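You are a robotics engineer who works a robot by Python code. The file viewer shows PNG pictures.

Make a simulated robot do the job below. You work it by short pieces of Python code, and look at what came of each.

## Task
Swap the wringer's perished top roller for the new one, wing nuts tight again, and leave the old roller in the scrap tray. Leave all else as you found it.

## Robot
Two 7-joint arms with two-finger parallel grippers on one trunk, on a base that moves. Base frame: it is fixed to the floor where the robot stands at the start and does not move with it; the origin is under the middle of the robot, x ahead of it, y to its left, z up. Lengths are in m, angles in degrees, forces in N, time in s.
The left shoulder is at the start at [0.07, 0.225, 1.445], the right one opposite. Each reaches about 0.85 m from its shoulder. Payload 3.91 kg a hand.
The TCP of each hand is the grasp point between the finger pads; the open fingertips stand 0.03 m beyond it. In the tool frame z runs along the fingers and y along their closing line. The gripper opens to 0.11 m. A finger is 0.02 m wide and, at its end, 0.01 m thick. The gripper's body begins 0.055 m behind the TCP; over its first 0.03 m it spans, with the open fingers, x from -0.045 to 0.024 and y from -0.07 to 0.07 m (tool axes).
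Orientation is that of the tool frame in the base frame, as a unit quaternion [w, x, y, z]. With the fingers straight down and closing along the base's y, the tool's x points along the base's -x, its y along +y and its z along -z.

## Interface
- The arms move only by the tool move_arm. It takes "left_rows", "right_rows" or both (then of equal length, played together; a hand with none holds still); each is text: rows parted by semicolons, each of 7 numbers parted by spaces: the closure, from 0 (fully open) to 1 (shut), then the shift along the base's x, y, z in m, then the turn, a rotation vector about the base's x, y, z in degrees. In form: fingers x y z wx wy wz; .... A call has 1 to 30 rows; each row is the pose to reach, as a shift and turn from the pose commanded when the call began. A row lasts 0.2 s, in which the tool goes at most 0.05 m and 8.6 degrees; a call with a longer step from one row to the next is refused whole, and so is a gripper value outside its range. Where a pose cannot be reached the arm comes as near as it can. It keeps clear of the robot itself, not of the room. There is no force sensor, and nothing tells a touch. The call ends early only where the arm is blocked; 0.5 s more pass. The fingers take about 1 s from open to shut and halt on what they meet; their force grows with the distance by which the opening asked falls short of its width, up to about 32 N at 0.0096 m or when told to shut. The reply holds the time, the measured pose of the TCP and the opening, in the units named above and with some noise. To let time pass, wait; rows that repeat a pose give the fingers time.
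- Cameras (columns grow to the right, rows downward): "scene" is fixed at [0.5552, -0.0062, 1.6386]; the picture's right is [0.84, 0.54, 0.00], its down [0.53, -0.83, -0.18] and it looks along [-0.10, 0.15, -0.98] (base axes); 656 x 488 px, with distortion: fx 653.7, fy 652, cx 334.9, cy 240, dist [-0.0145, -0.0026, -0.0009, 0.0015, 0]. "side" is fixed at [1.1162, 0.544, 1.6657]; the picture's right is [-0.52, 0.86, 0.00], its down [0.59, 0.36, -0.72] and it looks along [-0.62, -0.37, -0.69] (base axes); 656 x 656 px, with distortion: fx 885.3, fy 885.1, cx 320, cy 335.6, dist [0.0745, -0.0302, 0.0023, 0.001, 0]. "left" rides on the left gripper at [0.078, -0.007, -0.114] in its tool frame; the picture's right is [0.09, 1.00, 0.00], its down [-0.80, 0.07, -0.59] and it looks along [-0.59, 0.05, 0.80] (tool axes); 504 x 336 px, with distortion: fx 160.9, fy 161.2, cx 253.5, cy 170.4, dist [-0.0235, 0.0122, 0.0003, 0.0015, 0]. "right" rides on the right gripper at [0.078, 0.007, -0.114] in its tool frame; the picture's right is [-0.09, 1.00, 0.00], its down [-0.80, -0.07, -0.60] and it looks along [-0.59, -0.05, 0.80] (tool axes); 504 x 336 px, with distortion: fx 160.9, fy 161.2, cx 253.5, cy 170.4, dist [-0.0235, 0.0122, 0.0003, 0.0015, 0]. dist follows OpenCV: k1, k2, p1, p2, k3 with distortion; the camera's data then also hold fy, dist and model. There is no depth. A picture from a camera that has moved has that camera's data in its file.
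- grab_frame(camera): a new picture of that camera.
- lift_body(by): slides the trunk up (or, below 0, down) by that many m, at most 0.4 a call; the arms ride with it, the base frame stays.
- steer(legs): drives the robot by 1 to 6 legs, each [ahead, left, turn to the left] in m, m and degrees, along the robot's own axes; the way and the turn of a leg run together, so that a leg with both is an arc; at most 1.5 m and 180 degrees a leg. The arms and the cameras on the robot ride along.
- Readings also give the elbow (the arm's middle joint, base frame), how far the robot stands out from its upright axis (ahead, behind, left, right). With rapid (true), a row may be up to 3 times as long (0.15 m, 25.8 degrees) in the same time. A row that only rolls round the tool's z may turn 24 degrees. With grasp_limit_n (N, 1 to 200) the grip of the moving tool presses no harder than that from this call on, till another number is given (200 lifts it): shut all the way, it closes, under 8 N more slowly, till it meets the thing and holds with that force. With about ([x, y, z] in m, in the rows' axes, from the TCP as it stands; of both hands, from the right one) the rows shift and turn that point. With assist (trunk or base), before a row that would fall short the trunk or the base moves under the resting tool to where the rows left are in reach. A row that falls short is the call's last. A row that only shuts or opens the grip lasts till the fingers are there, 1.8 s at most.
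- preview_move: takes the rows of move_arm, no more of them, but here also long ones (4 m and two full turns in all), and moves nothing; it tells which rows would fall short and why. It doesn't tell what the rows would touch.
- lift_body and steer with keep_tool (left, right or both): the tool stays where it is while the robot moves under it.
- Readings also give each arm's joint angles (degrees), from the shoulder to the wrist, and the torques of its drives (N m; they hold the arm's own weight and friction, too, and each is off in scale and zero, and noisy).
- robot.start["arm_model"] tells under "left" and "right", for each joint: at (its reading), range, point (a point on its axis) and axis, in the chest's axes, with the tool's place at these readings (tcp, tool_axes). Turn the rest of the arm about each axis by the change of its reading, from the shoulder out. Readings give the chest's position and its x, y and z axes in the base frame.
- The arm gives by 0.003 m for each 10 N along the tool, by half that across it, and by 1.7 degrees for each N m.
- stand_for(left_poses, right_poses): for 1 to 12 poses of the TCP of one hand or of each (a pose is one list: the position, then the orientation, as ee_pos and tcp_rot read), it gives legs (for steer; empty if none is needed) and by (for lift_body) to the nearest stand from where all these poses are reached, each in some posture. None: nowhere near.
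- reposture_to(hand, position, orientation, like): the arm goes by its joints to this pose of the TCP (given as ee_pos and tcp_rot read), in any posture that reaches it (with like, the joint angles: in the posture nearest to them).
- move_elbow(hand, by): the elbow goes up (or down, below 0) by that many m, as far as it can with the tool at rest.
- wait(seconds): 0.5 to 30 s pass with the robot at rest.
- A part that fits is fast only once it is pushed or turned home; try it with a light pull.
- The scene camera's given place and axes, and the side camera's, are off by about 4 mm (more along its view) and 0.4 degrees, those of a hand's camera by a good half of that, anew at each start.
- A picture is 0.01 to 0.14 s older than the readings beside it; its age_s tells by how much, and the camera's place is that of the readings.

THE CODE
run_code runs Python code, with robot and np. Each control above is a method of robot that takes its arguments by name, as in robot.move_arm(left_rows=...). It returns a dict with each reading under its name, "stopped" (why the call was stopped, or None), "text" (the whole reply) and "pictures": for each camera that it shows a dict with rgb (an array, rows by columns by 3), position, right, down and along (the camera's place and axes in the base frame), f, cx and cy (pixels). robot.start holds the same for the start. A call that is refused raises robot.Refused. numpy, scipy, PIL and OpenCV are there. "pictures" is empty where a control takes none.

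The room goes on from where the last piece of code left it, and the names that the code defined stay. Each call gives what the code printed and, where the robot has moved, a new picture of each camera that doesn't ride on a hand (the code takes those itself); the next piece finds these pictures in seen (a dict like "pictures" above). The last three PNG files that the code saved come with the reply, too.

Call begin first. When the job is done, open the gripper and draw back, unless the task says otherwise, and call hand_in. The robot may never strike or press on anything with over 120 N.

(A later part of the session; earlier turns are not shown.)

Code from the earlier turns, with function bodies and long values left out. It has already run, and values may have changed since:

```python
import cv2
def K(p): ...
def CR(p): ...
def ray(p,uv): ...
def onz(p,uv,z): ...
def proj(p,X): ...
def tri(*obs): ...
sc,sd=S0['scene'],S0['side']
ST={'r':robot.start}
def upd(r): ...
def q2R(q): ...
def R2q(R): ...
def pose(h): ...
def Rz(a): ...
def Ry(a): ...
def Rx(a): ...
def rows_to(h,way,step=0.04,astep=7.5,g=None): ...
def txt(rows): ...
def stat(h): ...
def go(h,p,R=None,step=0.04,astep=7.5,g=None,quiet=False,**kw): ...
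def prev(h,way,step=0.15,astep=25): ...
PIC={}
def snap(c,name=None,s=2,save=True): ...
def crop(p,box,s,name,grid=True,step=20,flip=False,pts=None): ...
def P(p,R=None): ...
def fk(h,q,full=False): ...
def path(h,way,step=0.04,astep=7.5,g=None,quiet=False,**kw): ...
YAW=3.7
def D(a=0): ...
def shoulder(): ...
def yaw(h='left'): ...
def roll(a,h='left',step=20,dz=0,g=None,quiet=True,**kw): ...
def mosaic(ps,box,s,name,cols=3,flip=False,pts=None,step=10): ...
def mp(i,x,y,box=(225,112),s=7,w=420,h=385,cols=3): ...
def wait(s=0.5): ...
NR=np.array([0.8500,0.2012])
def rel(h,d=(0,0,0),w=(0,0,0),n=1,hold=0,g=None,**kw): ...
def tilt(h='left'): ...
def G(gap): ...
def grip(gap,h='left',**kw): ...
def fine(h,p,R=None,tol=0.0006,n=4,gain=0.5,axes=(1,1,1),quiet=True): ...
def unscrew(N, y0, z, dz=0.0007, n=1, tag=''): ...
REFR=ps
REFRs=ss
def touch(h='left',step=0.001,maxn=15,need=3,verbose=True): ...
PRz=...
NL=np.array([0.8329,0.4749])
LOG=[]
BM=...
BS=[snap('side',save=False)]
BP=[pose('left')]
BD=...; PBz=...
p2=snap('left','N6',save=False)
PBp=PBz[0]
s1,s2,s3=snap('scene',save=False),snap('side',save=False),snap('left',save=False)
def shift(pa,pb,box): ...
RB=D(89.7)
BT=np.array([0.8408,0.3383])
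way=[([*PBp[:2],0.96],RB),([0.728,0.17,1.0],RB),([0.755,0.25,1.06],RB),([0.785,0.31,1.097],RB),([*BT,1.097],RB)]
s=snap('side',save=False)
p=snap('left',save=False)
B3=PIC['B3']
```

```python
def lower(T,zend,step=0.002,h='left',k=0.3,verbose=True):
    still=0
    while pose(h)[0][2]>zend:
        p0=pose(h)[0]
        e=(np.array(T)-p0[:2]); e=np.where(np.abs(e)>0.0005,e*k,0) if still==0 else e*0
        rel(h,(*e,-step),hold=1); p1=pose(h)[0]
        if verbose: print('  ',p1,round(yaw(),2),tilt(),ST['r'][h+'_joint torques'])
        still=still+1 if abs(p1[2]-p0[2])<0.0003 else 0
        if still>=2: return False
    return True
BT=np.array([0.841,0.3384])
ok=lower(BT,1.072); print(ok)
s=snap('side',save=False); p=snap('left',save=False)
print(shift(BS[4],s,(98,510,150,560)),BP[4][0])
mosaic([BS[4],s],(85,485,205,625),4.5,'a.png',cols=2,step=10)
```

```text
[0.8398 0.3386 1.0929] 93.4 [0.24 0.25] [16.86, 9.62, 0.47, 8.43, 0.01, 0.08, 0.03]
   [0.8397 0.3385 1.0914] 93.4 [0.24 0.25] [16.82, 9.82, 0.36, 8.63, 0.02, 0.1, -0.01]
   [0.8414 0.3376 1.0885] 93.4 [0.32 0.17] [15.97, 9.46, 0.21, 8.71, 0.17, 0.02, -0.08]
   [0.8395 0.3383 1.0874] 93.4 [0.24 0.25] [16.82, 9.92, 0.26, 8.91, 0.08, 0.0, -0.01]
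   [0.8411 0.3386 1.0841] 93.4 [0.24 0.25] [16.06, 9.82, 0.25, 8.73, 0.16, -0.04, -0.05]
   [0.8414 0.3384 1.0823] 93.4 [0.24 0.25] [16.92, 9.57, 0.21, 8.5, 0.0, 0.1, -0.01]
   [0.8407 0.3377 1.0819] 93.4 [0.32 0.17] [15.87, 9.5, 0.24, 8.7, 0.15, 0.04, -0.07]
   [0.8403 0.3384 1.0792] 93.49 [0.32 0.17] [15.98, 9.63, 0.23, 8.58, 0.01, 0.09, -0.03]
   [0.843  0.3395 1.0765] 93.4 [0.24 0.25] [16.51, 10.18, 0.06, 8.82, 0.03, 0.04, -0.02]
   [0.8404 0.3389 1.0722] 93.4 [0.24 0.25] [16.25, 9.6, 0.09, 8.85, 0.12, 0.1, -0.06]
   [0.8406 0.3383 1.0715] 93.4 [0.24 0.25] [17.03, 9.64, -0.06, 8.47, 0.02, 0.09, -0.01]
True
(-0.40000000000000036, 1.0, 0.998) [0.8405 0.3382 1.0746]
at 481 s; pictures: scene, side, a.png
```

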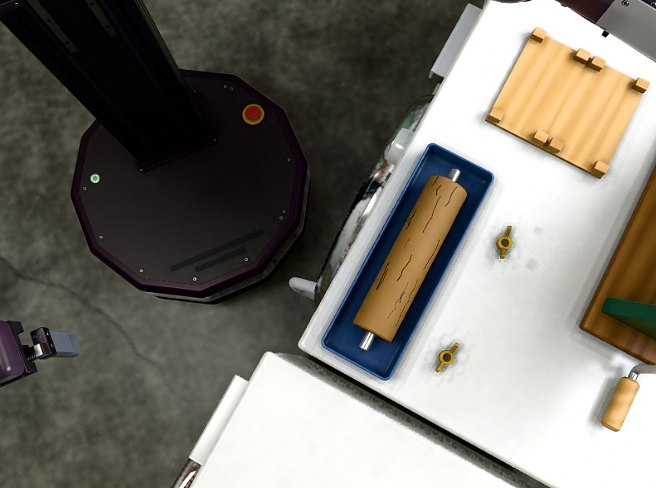

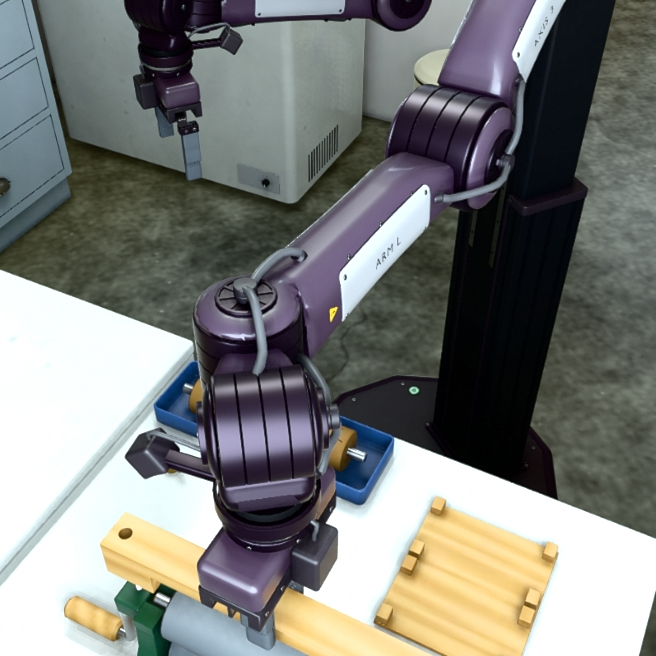

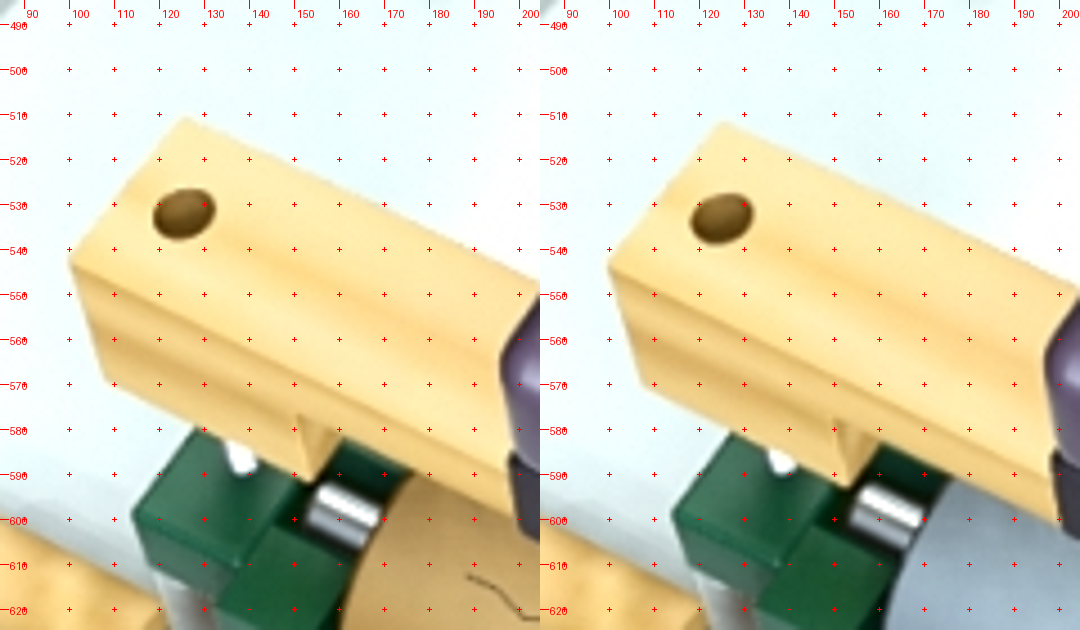

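```python
ok=lower([0.8412,0.338],1.039,step=0.004); print(ok)
if ok:
    ok=touch(); print(ok)
    if ok and pose('left')[0][2]<1.038:
        rel('left',(0,0,0.002),hold=1)
        print(grip(0.055)); stat('left')
        go('left',[*BM,1.085],RB,step=0.015)
        go('left',[*NL,1.085],RB,step=0.03); wait(); pl=snap('left','SL',save=False)
        s=snap('side',save=False)
        go('left',[*NR,1.085],RB,step=0.03); wait(); pr=snap('left','SR',save=False)
        print(shift(BS[0],s,(104,535,150,590)))
        mosaic([BS[0],s],(95,525,205,640),4.5,'a.png',cols=2,step=10)
        mosaic([pl,pr],(225,105,285,165),8,'b.png',cols=2,step=10)
```

```text
[0.84  0.338 1.069] 93.4 [0.32 0.17] [16.45, 9.53, 0.13, 8.4, -0.03, 0.11, -0.01]
   [0.8408 0.3388 1.0636] 93.4 [0.32 0.17] [16.98, 10.47, -0.32, 8.3, -0.01, 0.03, 0.0]
   [0.8408 0.3391 1.0594] 93.4 [0.24 0.25] [17.07, 10.19, -0.61, 8.81, 0.11, -0.04, -0.01]
   [0.8409 0.3384 1.0551] 93.49 [0.24 0.25] [16.52, 9.49, -0.22, 8.84, 0.05, 0.07, -0.02]
   [0.8409 0.3389 1.0533] 93.49 [0.32 0.17] [15.9, 9.37, -0.3, 8.85, 0.05, 0.05, -0.06]
   [0.8405 0.337  1.0476] 93.49 [0.24 0.25] [17.16, 9.29, -0.4, 8.66, -0.06, -0.04, -0.03]
   [0.8412 0.3389 1.0446] 93.4 [0.16 0.17] [16.9, 8.97, -0.3, 8.41, -0.07, 0.09, -0.03]
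   [0.8401 0.3375 1.04  ] 93.4 [0.24 0.25] [16.21, 9.27, -0.35, 8.5, 0.04, 0.06, -0.06]
   [0.8416 0.3373 1.0363] 93.49 [0.16 0.17] [16.45, 9.32, -0.59, 8.94, 0.06, 0.1, -0.04]
True
   0 [0.8419 0.3373 1.0359] [16.22, 9.24, -0.75, 8.59, 0.11, -0.03, -0.06]
   1 [0.842  0.3372 1.0358] [16.52, 7.82, -1.05, 7.87, -0.25, 0.08, 0.04]
   2 [0.842  0.3372 1.0358] [14.95, 8.11, -0.45, 6.91, -0.12, 0.03, -0.04]
   3 [0.842  0.3372 1.0358] [14.79, 7.8, -0.64, 6.35, -0.14, 0.09, -0.01]
True
0.0551
left t 489.9 pos [0.841  0.3377 1.0331] z [ 0.004  0.002 -1.   ] y [-0.998 -0.062 -0.004] gap 0.0551 
   q [45.0, 23.8, 25.4, 37.5, 38.8, -85.8, 54.9] tq [16.38, 9.74, -0.69, 7.76, 0.01, 0.02, -0.02] stopped None
left t 491.2 pos [0.8419 0.3379 1.086 ] z [ 0.003  0.003 -1.   ] y [-0.998 -0.062 -0.003] gap 0.0551 
   q [43.8, 26.0, 18.6, 45.7, 43.6, -96.5, 53.1] tq [16.47, 10.04, 0.34, 7.85, -0.05, 0.12, -0.03] stopped None
left t 492.8 pos [0.8328 0.4743 1.0866] z [ 0.    -0.003 -1.   ] y [-0.998 -0.055  0.   ] gap 0.0551 
   q [42.2, 36.3, 31.2, 39.4, 36.1, -93.1, 45.0] tq [12.7, 12.68, -0.29, 8.23, 0.15, 0.02, 0.01] stopped None
left t 495.8 pos [0.849  0.2017 1.0838] z [ 0. -0. -1.] y [-0.998 -0.055  0.   ] gap 0.0551 
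   q [53.5, 16.4, 10.8, 35.9, 44.8, -91.3, 63.2] tq [18.46, 5.47, -0.06, 8.34, 0.02, 0.11, -0.08] stopped None
(-0.7999999999999998, 0.0, 0.875)
at 496 s; pictures: scene, side, a.png, b.png
```

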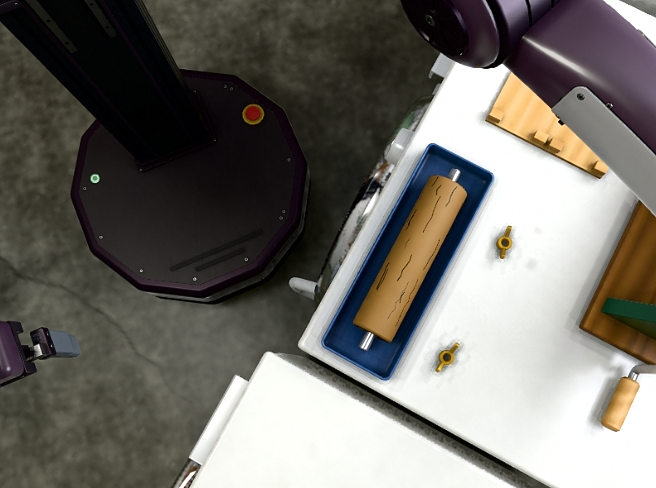

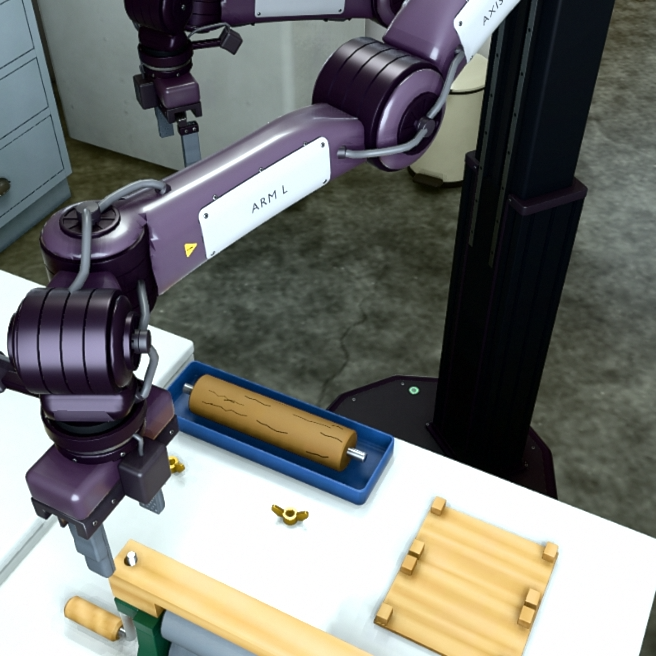

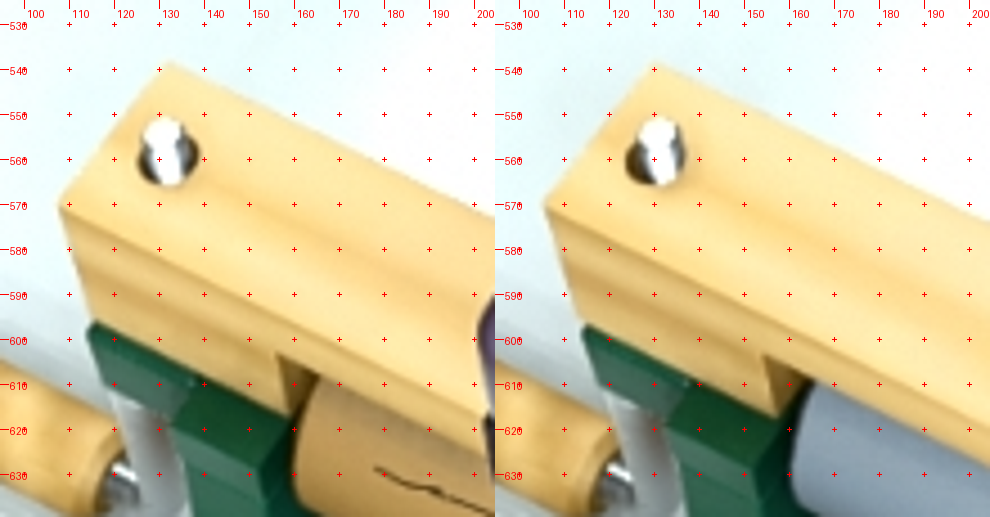

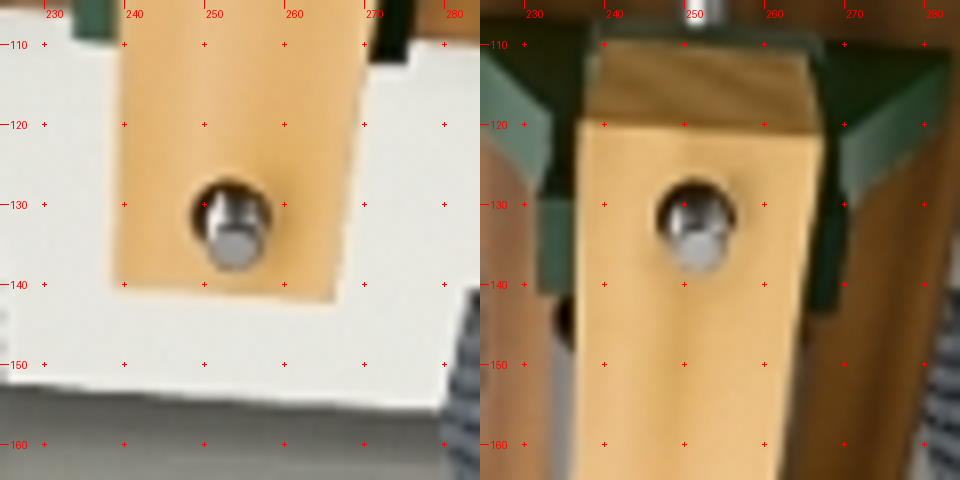

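```python
s=snap('scene',save=False)
def wingdir(p,a,b,z): 
    d=onz(p,a,z)-onz(p,b,z); return np.degrees(np.arctan2(d[1],d[0]))
wR=wingdir(s,(457.5,343.5),(437,370.5),0.868); wL=wingdir(s,(509,226),(501.7,257.5),0.868); print(wR,wL)
grip(0.032)
RP=D(wR-YAW)
way=[([0.80,0.17,1.08],D(90)),([0.74,0.13,1.03],RP),([*PRz[:2],0.94],RP),([*PRz[:2],0.91],RP)]
path('left',way,step=0.03)
fine('left',[*PRz[:2],0.91],RP,n=2)
go('left',[*PRz[:2],0.885],RP,step=0.006)
fine('left',[*PRz[:2],0.8824],RP,quiet=False); wait()
p=snap('left',save=False)
mosaic([p,REFR[2]],(225,120,285,180),8,'a.png',cols=2)
```

```text
83.8845061159993 107.17678005096145
left t 500.7 pos [0.6616 0.0721 0.9081] z [ 0.003  0.003 -1.   ] y [-0.994  0.107 -0.003] gap 0.0327 
   q [25.6, -8.2, 10.5, 56.5, 52.2, -74.7, 60.6] tq [14.57, 0.25, -1.63, 7.5, 0.04, 0.01, -0.01] stopped None
left t 503.2 pos [0.6588 0.0676 0.8847] z [ 0.004  0.004 -1.   ] y [-0.994  0.107 -0.004] gap 0.0327 
   q [27.0, -9.4, 14.9, 51.4, 47.3, -69.2, 63.2] tq [13.89, 0.24, -2.03, 7.61, 0.12, -0.05, -0.07] stopped None
left t 505.3 pos [0.6614 0.0691 0.8821] z [-0.006 -0.003 -1.   ] y [-0.994  0.107  0.005] gap 0.0327 
   q [27.5, -9.2, 15.7, 50.4, 46.5, -69.2, 63.5] tq [14.32, -0.55, -2.1, 7.67, 0.06, 0.01, -0.04] stopped None
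at 506 s; pictures: scene, side, a.png
```

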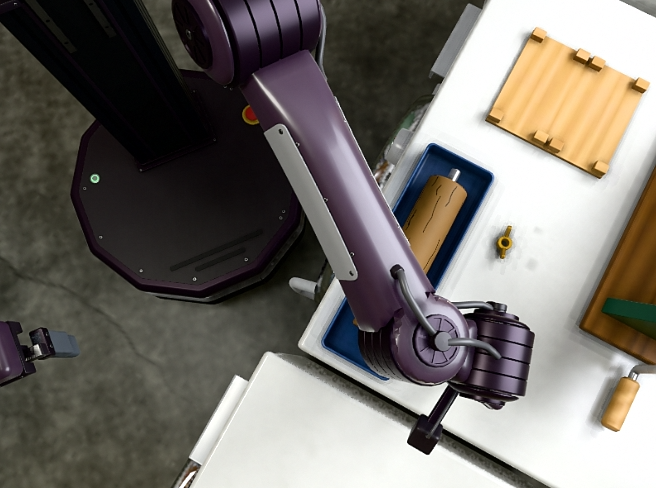

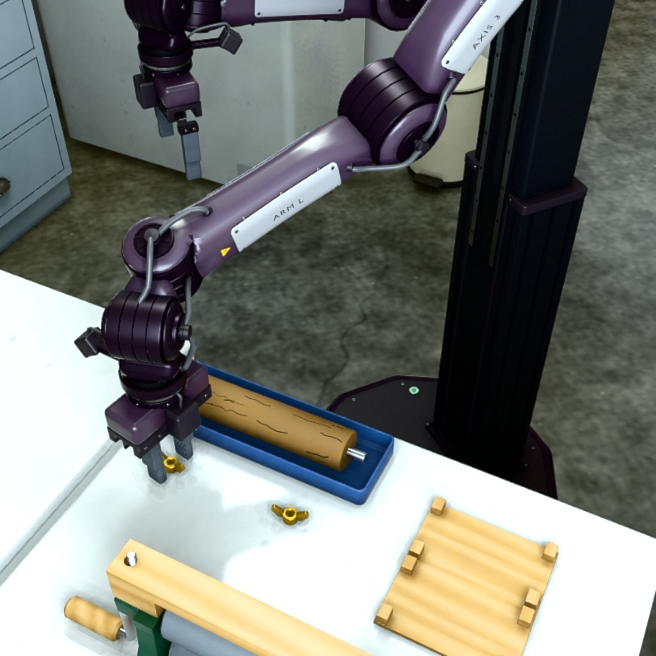

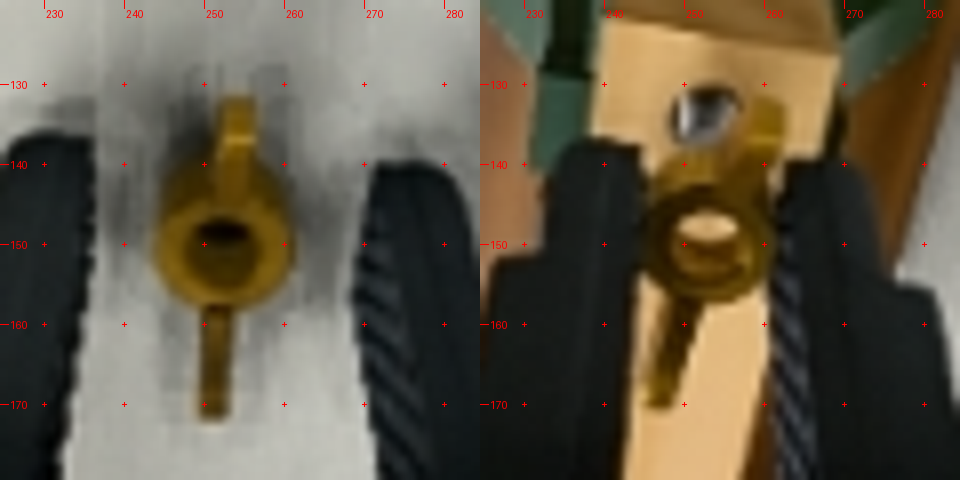

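```python
def tp(p,xyz):
    P0,R0=pose('left'); return proj(p,P0+R0@np.array(xyz))[0]
print(tp(p,[0,0,0.0225]),tp(p,[0.001,0,0.0225]),tp(p,[0,0.001,0.0225]),tp(p,[0,0,0.0235]))
rel('left',(0,0.0006,0),hold=1)
print(grip(0.0)); stat('left')
p1=snap('left',save=False)
rel('left',(0,0,0.03),n=5,hold=1)
RS=D(95)
way=[([*PRz[:2],0.94],RP),([0.74,0.13,1.035],RS),([0.80,0.17,1.085],RS),([*NR,1.085],RS)]
path('left',way,step=0.025)
fine('left',[*NR,1.0837],RS,quiet=False); wait()
p2=snap('left',save=False); s=snap('side',save=False)
mosaic([p1,p2,REFR[2]],(228,120,280,180),8,'a.png',cols=3)
mosaic([s,REFRs[2]],(100,515,160,580),8,'b.png',cols=2)
```

```text
[252.9826 151.2347] [253.0688 150.3376] [254.0037 151.3113] [252.9864 150.7246]
0.0157
left t 508.0 pos [0.661  0.0689 0.8821] z [-0.006 -0.003 -1.   ] y [-0.994  0.107  0.005] gap 0.0157 
   q [27.5, -9.2, 15.6, 50.4, 46.6, -69.2, 63.4] tq [14.31, -0.1, -1.96, 7.13, 0.03, 0.05, -0.05] stopped None
left t 513.4 pos [0.8505 0.2041 1.0843] z [ 0.003  0.    -1.   ] y [-0.989 -0.147 -0.003] gap 0.0157 
   q [54.5, 16.4, 11.0, 34.4, 46.8, -90.3, 66.3] tq [18.99, 5.13, -0.73, 7.99, 0.12, -0.04, -0.01] stopped None
left t 514.5 pos [0.8497 0.201  1.0839] z [ 0.003  0.003 -1.   ] y [-0.989 -0.148 -0.003] gap 0.0157 
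   q [54.7, 16.2, 10.9, 34.1, 46.7, -90.1, 66.6] tq [19.55, 5.41, -0.54, 7.91, -0.03, 0.13, 0.03] stopped None
at 515 s; pictures: scene, side, a.png, b.png
```

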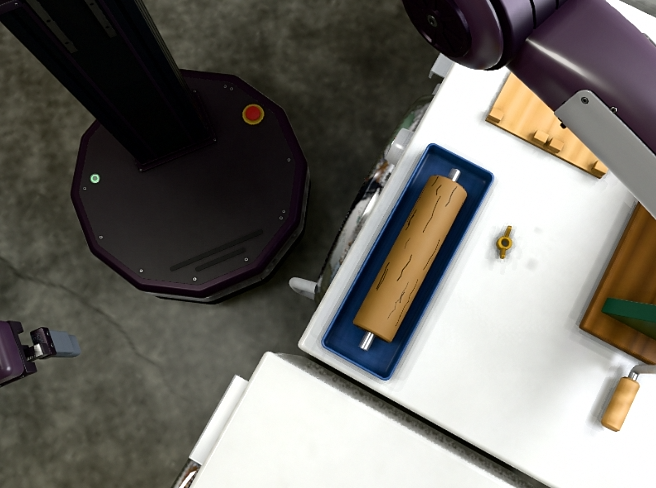

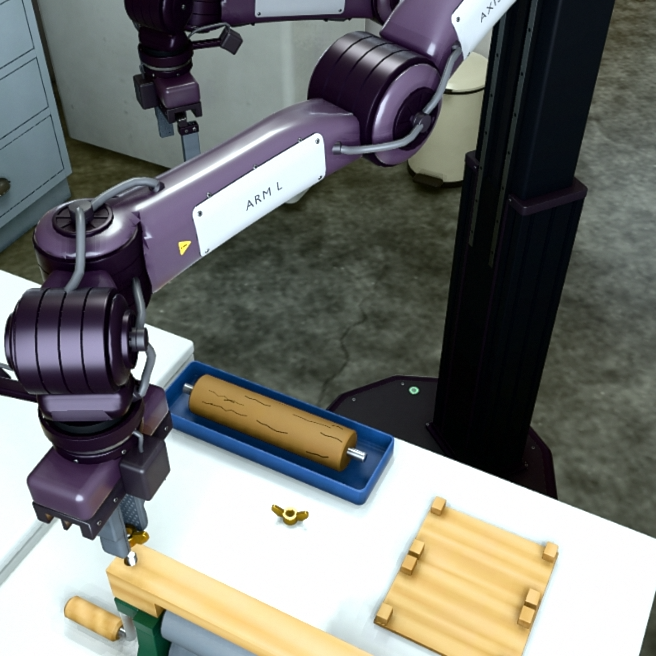

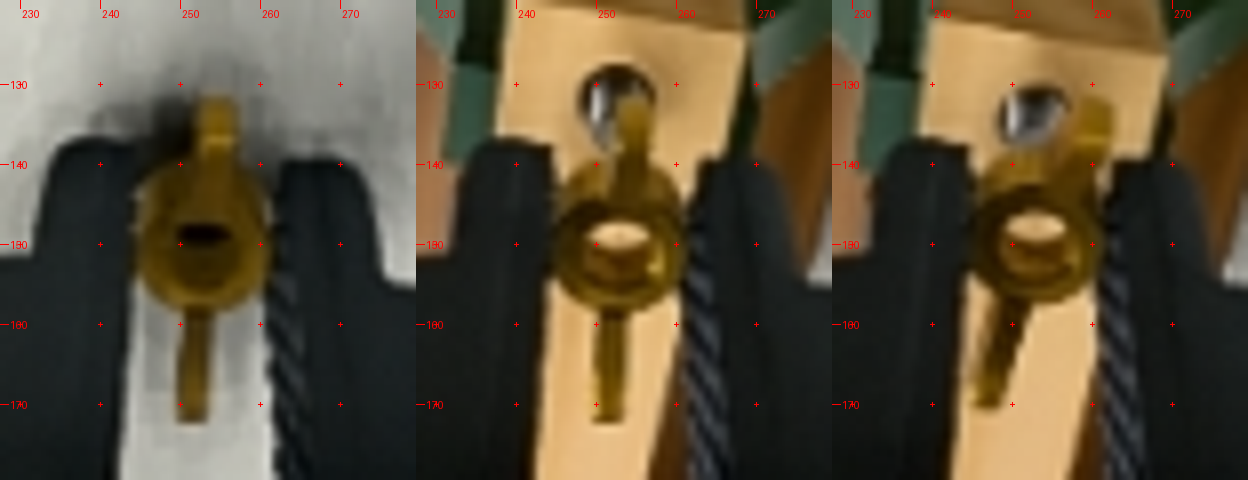

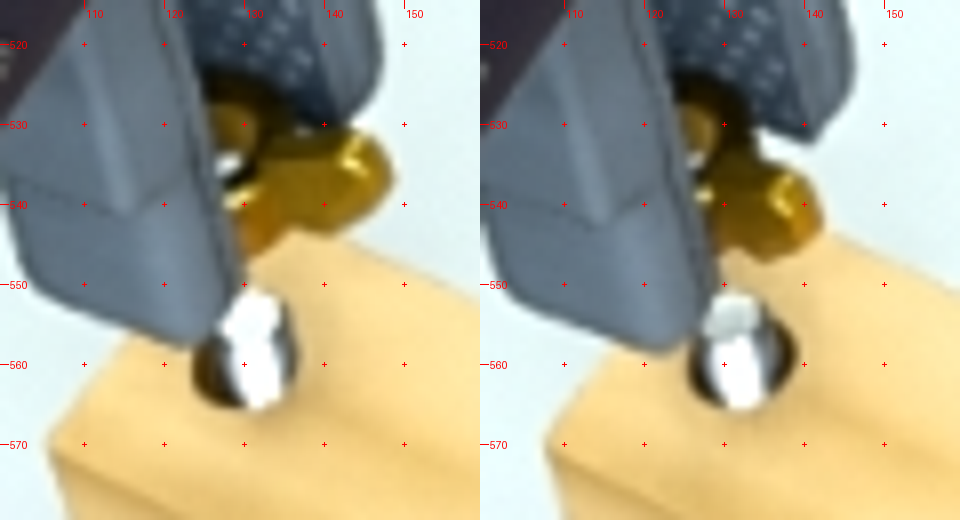

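```python
TR=np.array([0.8502,0.1999])
go('left',[*TR,1.068],RS,step=0.005,quiet=True)
fine('left',[*TR,1.0659],RS,n=5,tol=0.0005,quiet=False); wait()
p=snap('left',save=False); s=snap('side',save=False)
def cmpR(p):
    return shift(REFR[0],p,(214,102,236,135)),shift(REFR[0],p,(270,108,292,135))
print(cmpR(p), 'side finger',shift(REFRs[0],s,(102,535,126,572)))
mosaic([p,REFR[0]],(215,100,295,180),7,'a.png',cols=2)
```

```text
left t 518.6 pos [0.8494 0.1994 1.0656] z [ 0.001  0.002 -1.   ] y [-0.988 -0.155 -0.002] gap 0.0157 
   q [55.3, 15.5, 13.7, 30.7, 44.3, -86.0, 68.6] tq [19.47, 5.46, -0.67, 7.92, 0.03, 0.03, -0.04] stopped None
((-0.20000000000000018, 0.40000000000000036, 0.996), (-0.20000000000000018, 0.40000000000000036, 0.996)) side finger (-1.2000000000000002, -0.5999999999999996, 0.992)
at 519 s; pictures: scene, side, a.png
```

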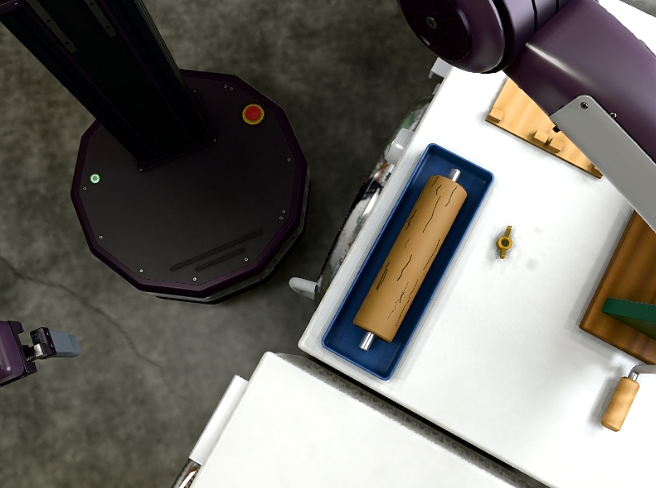

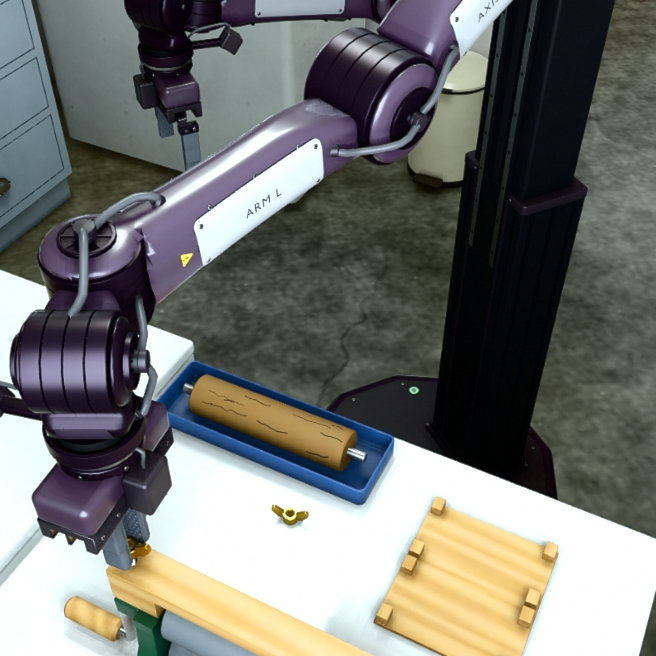

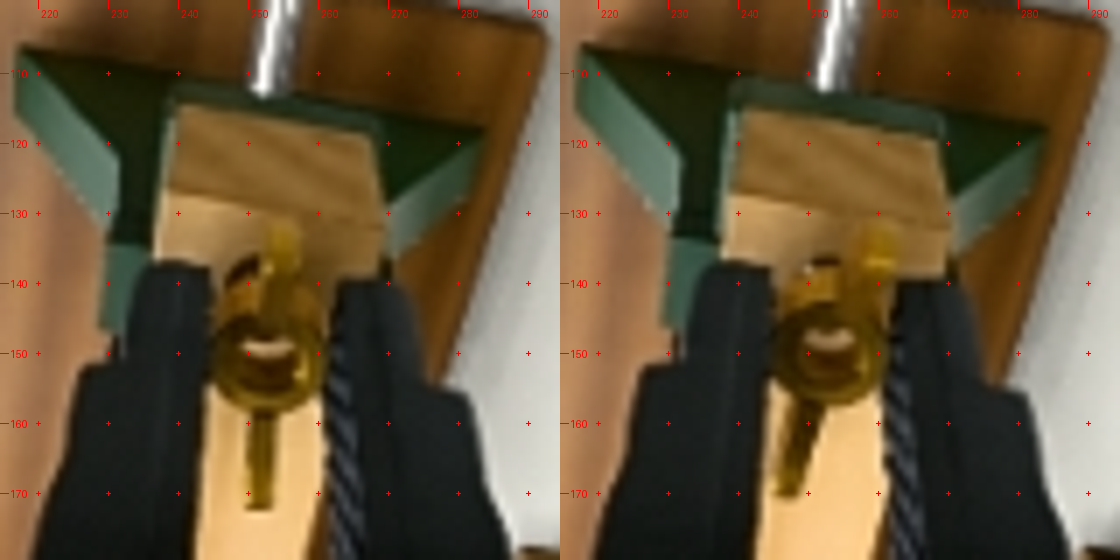

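```python
rel('left',(0.0004,0,-0.001),hold=1)
ok=touch(maxn=14); print(ok); stat('left')
p=snap('left',save=False); s=snap('side',save=False)
mosaic([p],(215,100,295,180),7,'a.png',cols=2)
mosaic([s,REFRs[0]],(100,520,160,585),8,'b.png',cols=2)
```

```text
0 [0.8519 0.1988 1.0639] [19.28, 5.7, -0.56, 8.01, 0.04, 0.09, -0.01]
   1 [0.8512 0.1998 1.0618] [19.13, 5.37, -0.91, 7.87, 0.03, 0.08, -0.03]
   2 [0.8505 0.1996 1.0606] [18.9, 4.71, -0.47, 8.3, -0.02, 0.14, -0.07]
   3 [0.8506 0.1995 1.06  ] [20.07, 4.58, -1.1, 8.61, -0.01, 0.14, -0.05]
   4 [0.8506 0.1995 1.06  ] [19.89, 4.85, -0.63, 7.77, -0.2, 0.19, 0.01]
   5 [0.8506 0.1995 1.06  ] [18.85, 4.43, -0.46, 7.19, -0.22, 0.22, 0.04]
   6 [0.8506 0.1995 1.06  ] [18.21, 4.11, -0.26, 6.64, -0.25, 0.28, 0.04]
True
left t 523.6 pos [0.8506 0.1995 1.06  ] z [ 0. -0. -1.] y [-0.988 -0.152  0.   ] gap 0.0157 
   q [56.1, 15.5, 14.8, 28.3, 42.4, -84.2, 70.0] tq [18.21, 4.11, -0.26, 6.64, -0.25, 0.28, 0.04] stopped None
at 524 s; pictures: scene, side, a.png, b.png
```

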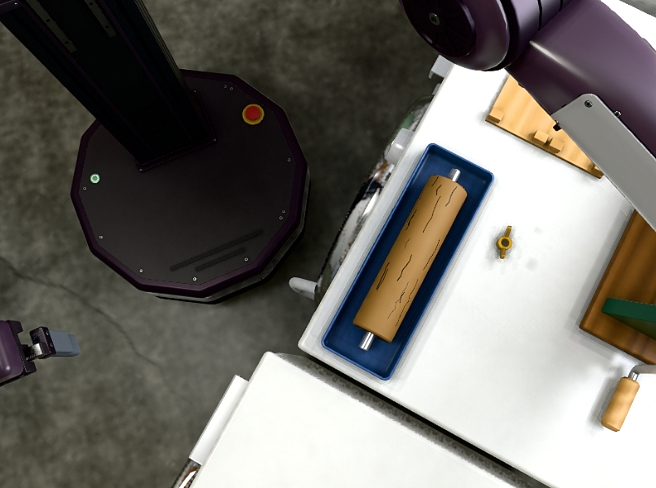

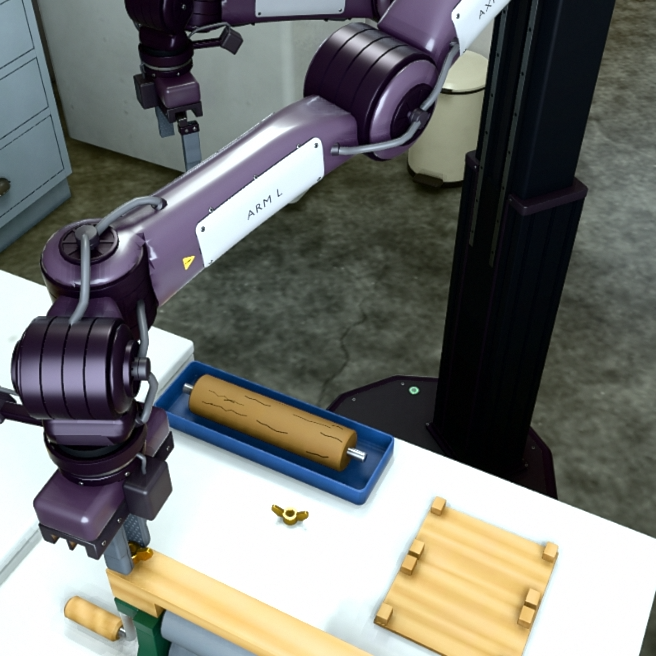

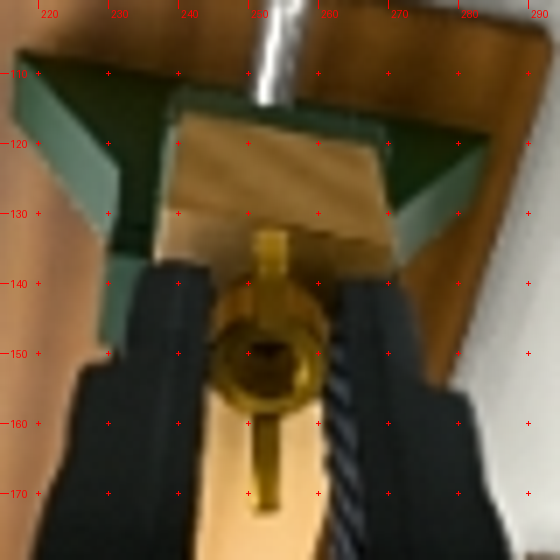

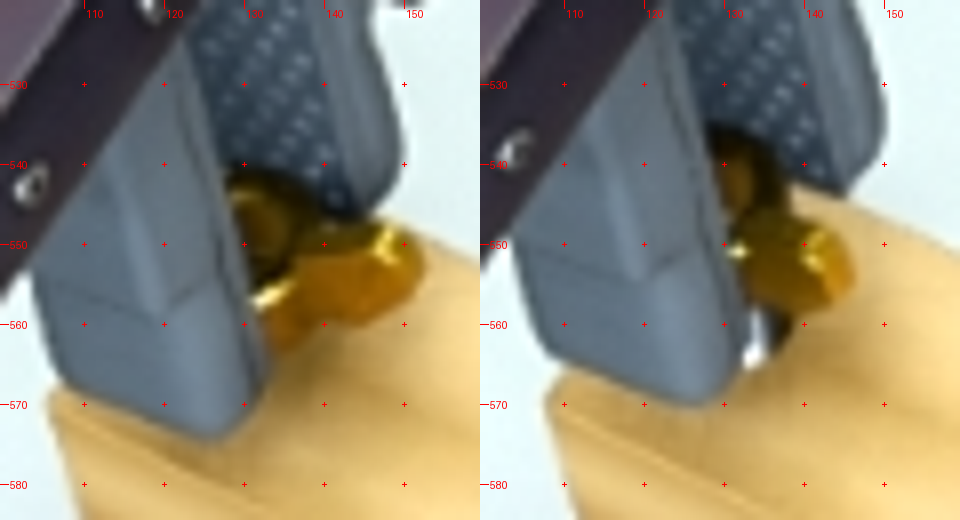

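```python
ps=[]
for k in range(4):
    roll(-45,step=9); r=ST['r']
    print(round(yaw(),1),pose('left')[0],tilt(),r['left_finger_gap'],r['left_joint torques']); ps.append(snap('left',save=False))
z=pose('left')[0][2]
for k in range(3):
    rel('left',(0,0,0.002),hold=1); print('pull',round(pose('left')[0][2]-z,4),ST['r']['left_joint torques'])
ps.append(snap('left',save=False))
mosaic(ps,(222,115,284,180),4,'a.png',cols=5)
```

```text
54.3 [0.8486 0.2004 1.0593] [-0.1  -0.05] 0.0157 [18.18, 5.46, 0.02, 7.42, -0.29, 0.88, -0.11]
8.9 [0.8485 0.2004 1.059 ] [-0.56 -0.16] 0.0158 [18.64, 5.46, 0.13, 8.13, -0.25, 1.16, -0.06]
-35.9 [0.8489 0.2017 1.0594] [-0.54 -0.19] 0.0157 [17.91, 4.67, 0.24, 7.39, -0.27, 0.92, -0.09]
-81.0 [0.8494 0.2018 1.0592] [-0.35  0.3 ] 0.0157 [19.56, 4.91, 0.92, 7.97, -0.12, 1.1, -0.1]
pull 0.0 [19.01, 5.1, 1.46, 8.82, 0.02, 0.77, -0.03]
pull 0.0 [21.22, 5.91, 0.96, 9.26, -0.07, 0.45, -0.06]
pull 0.0 [23.39, 7.17, 1.51, 10.43, -0.01, 0.5, -0.06]
at 531 s; pictures: scene, side, a.png
```

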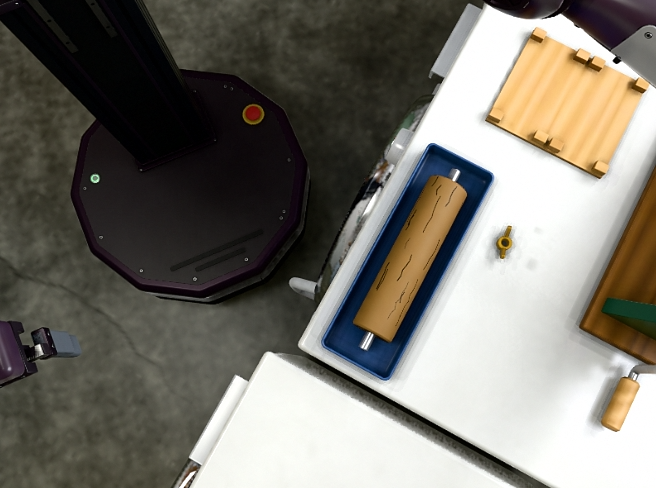

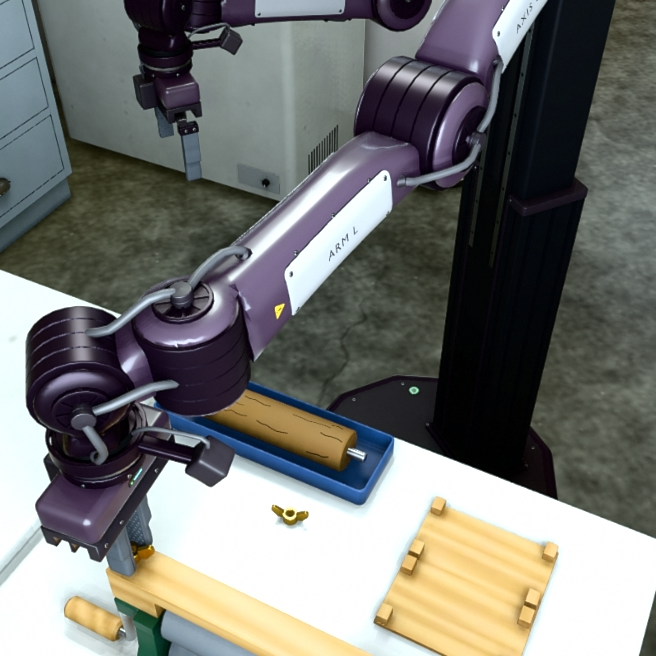

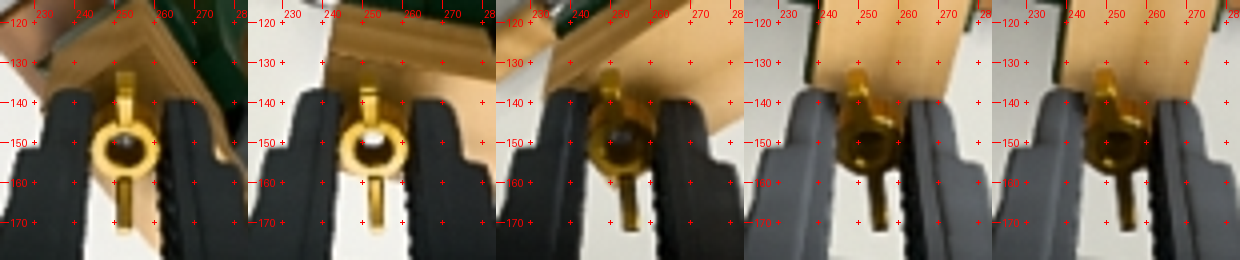

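```python
rel('left',(0,0,-0.004),hold=1)
grip(0.056)
def screw(N,y1,z,dz=0.0005,lim=0.17,tag=''):
    roll(y1-yaw() if y1>yaw() else 0.1,step=20)
    fine('left',[*N,z],D(y1-YAW),n=3)
    g=grip(0.0); pa=pose('left')[0]; p0=snap('left',save=False); ts=[]
    for k in range(6):
        roll(-30,step=10,dz=-dz/6); t=ST['r']['left_joint torques'][6]; ts.append(t)
        if t<-lim: break
    p1=snap('left',save=False); LOG.extend([p0,p1])
    print(tag,'gap',g,ST['r']['left_finger_gap'],pa,pose('left')[0],'yaw %.1f'%yaw(),ts)
    if ts[-1]<-lim: return True
    grip(0.056); return False
LOG=[];zR=1.0578
for k in range(3):
    tight=screw(NR,111,zR,tag=str(k+2)); zR-=0.0005
    if tight: break
mosaic(LOG,(222,115,284,180),3.6,'a.png',cols=6)
```

```text
2 gap 0.016 0.016 [0.8494 0.2001 1.0564] [0.8504 0.202  1.0573] yaw -69.0 [-0.08, -0.1, -0.1, -0.08, -0.1, -0.06]
3 gap 0.0155 0.0156 [0.8506 0.2005 1.0577] [0.8505 0.2025 1.0579] yaw -69.0 [-0.04, -0.09, -0.07, -0.11, -0.07, -0.08]
4 gap 0.0155 0.0155 [0.8497 0.2015 1.0565] [0.8497 0.2026 1.0555] yaw -69.1 [-0.07, 0.04, -0.12, -0.06, -0.12, -0.11]
at 572 s; pictures: scene, side, a.png
```

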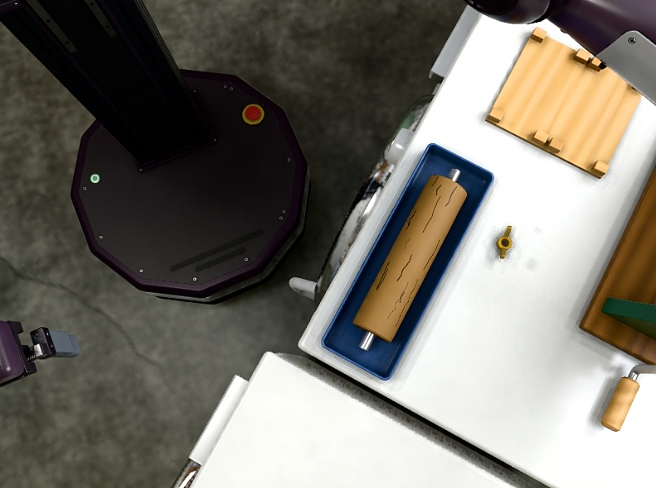

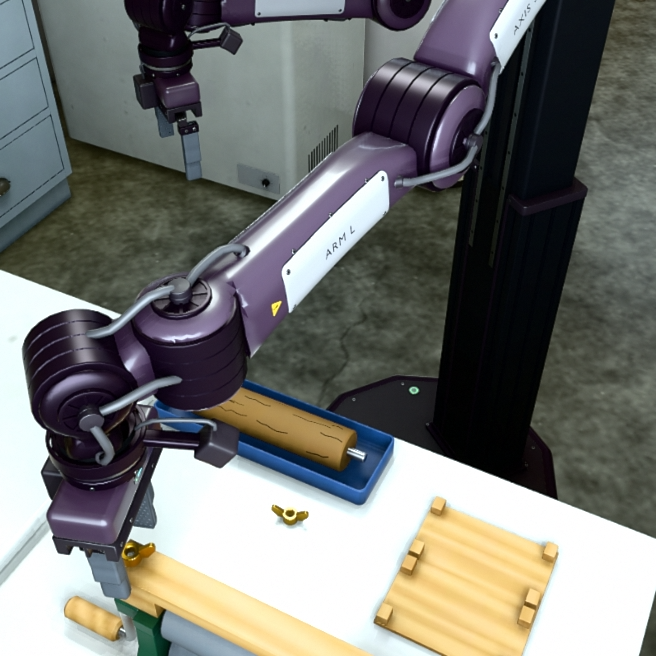

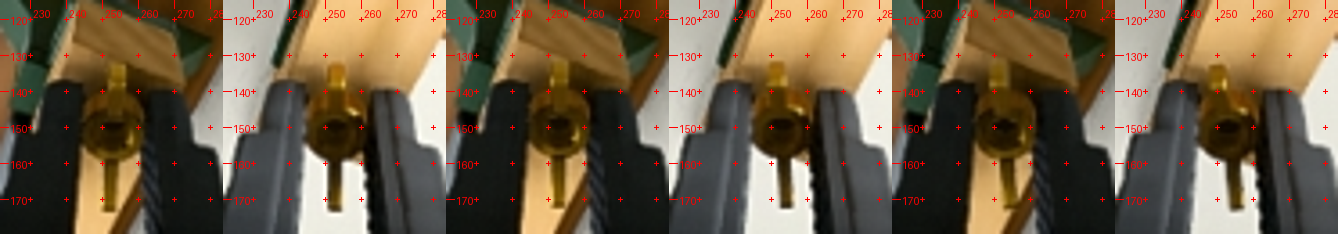

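```python
LOG=[];y1=123
for k in range(3):
    tight=screw(NR,y1,zR,tag=str(k+5)); zR-=0.0005; y1+=3
    if tight: break
mosaic(LOG,(222,115,284,180),3.6,'a.png',cols=6)
s=snap('side',save=False); mosaic([sd,s],(105,530,165,580),8,'b.png',cols=2)
```

```text
5 gap 0.0157 0.0157 [0.8503 0.2013 1.0568] [0.8487 0.2014 1.0554] yaw -57.4 [-0.09, -0.05, -0.08, -0.1, -0.08, -0.07]
6 gap 0.0158 0.0158 [0.851  0.2009 1.0559] [0.8508 0.2014 1.0554] yaw -54.0 [-0.07, -0.08, -0.06, -0.02, 0.04, -0.09]
7 gap 0.0159 0.0159 [0.8509 0.2011 1.0558] [0.8505 0.202  1.0543] yaw -50.9 [-0.08, -0.08, -0.06, -0.04, -0.07, -0.08]
at 613 s; pictures: scene, side, a.png, b.png
```

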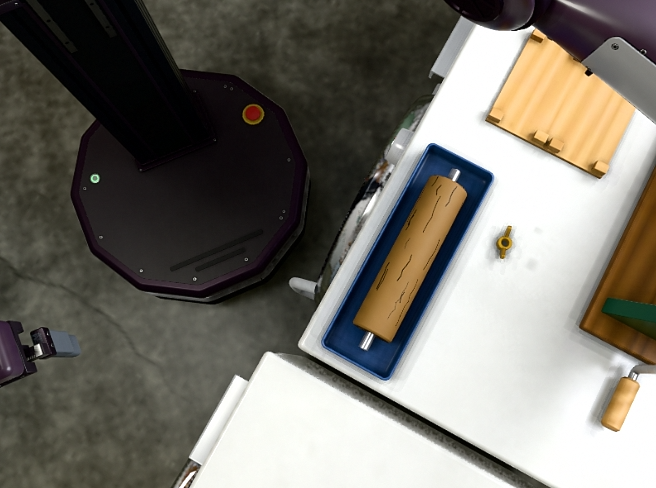

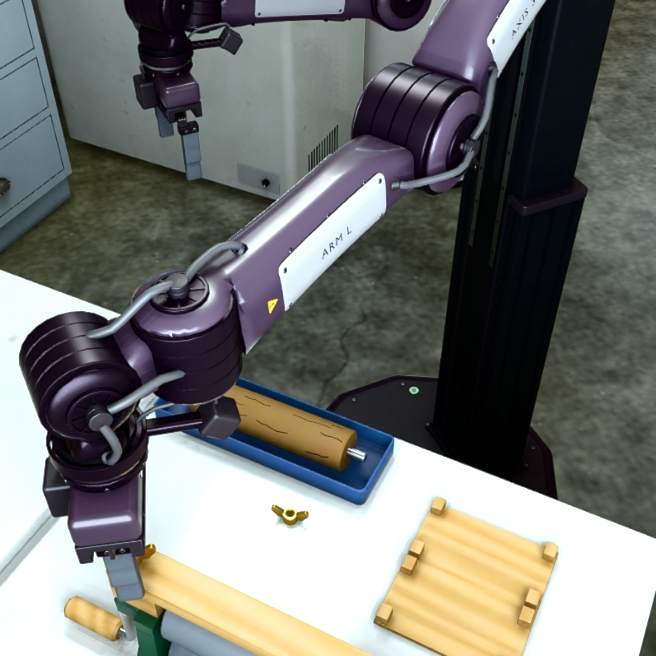

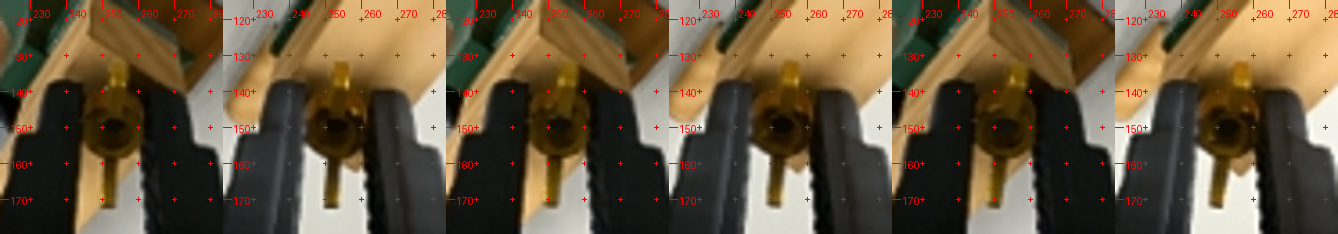

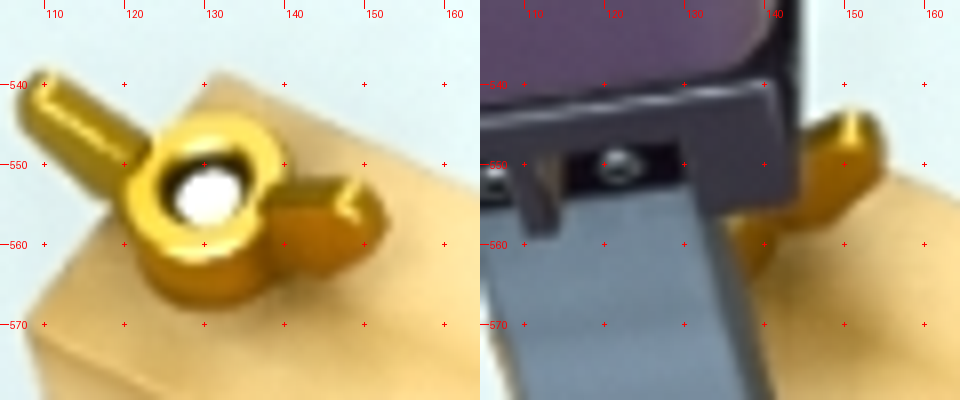

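```python
def snug(N,y1,z,lim=0.16,st=10,tag='',total=180):
    if y1>yaw(): roll(y1-yaw(),step=20)
    fine('left',[*N,z],D(y1-YAW),n=3)
    g=grip(0.0); pa=pose('left')[0]; p0=snap('left',save=False); ts=[]
    for k in range(int(total/st)):
        roll(-st,step=5); t=ST['r']['left_joint torques'][6]; ts.append(t)
        if t<-lim: break
    p1=snap('left',save=False); LOG.extend([p0,p1])
    print(tag,'gap',g,ST['r']['left_finger_gap'],pa,pose('left')[0],'yaw %.1f'%yaw(),ts)
    if ts[-1]<-lim: return True
    grip(0.056); return False
LOG=[]
tight=snug(NR,124,1.0545,tag='8')
if not tight: tight=snug(NR,124,1.0542,tag='9')
mosaic(LOG,(222,115,284,180),5,'a.png',cols=4)
```

```text
8 gap 0.0158 0.0155 [0.8516 0.2015 1.0546] [0.8493 0.2018 1.0546] yaw -56.1 [-0.05, -0.02, -0.07, -0.06, -0.06, -0.08, -0.08, -0.08, 0.02, -0.06, -0.09, -0.11, -0.1, -0.06, -0.08, -0.1, -0.11, 0.07]
9 gap 0.0158 0.0158 [0.8498 0.2009 1.0541] [0.8499 0.2004 1.0541] yaw 74.2 [-0.08, -0.05, -0.11, -0.12, -0.17]
at 645 s; pictures: scene, side, a.png
```

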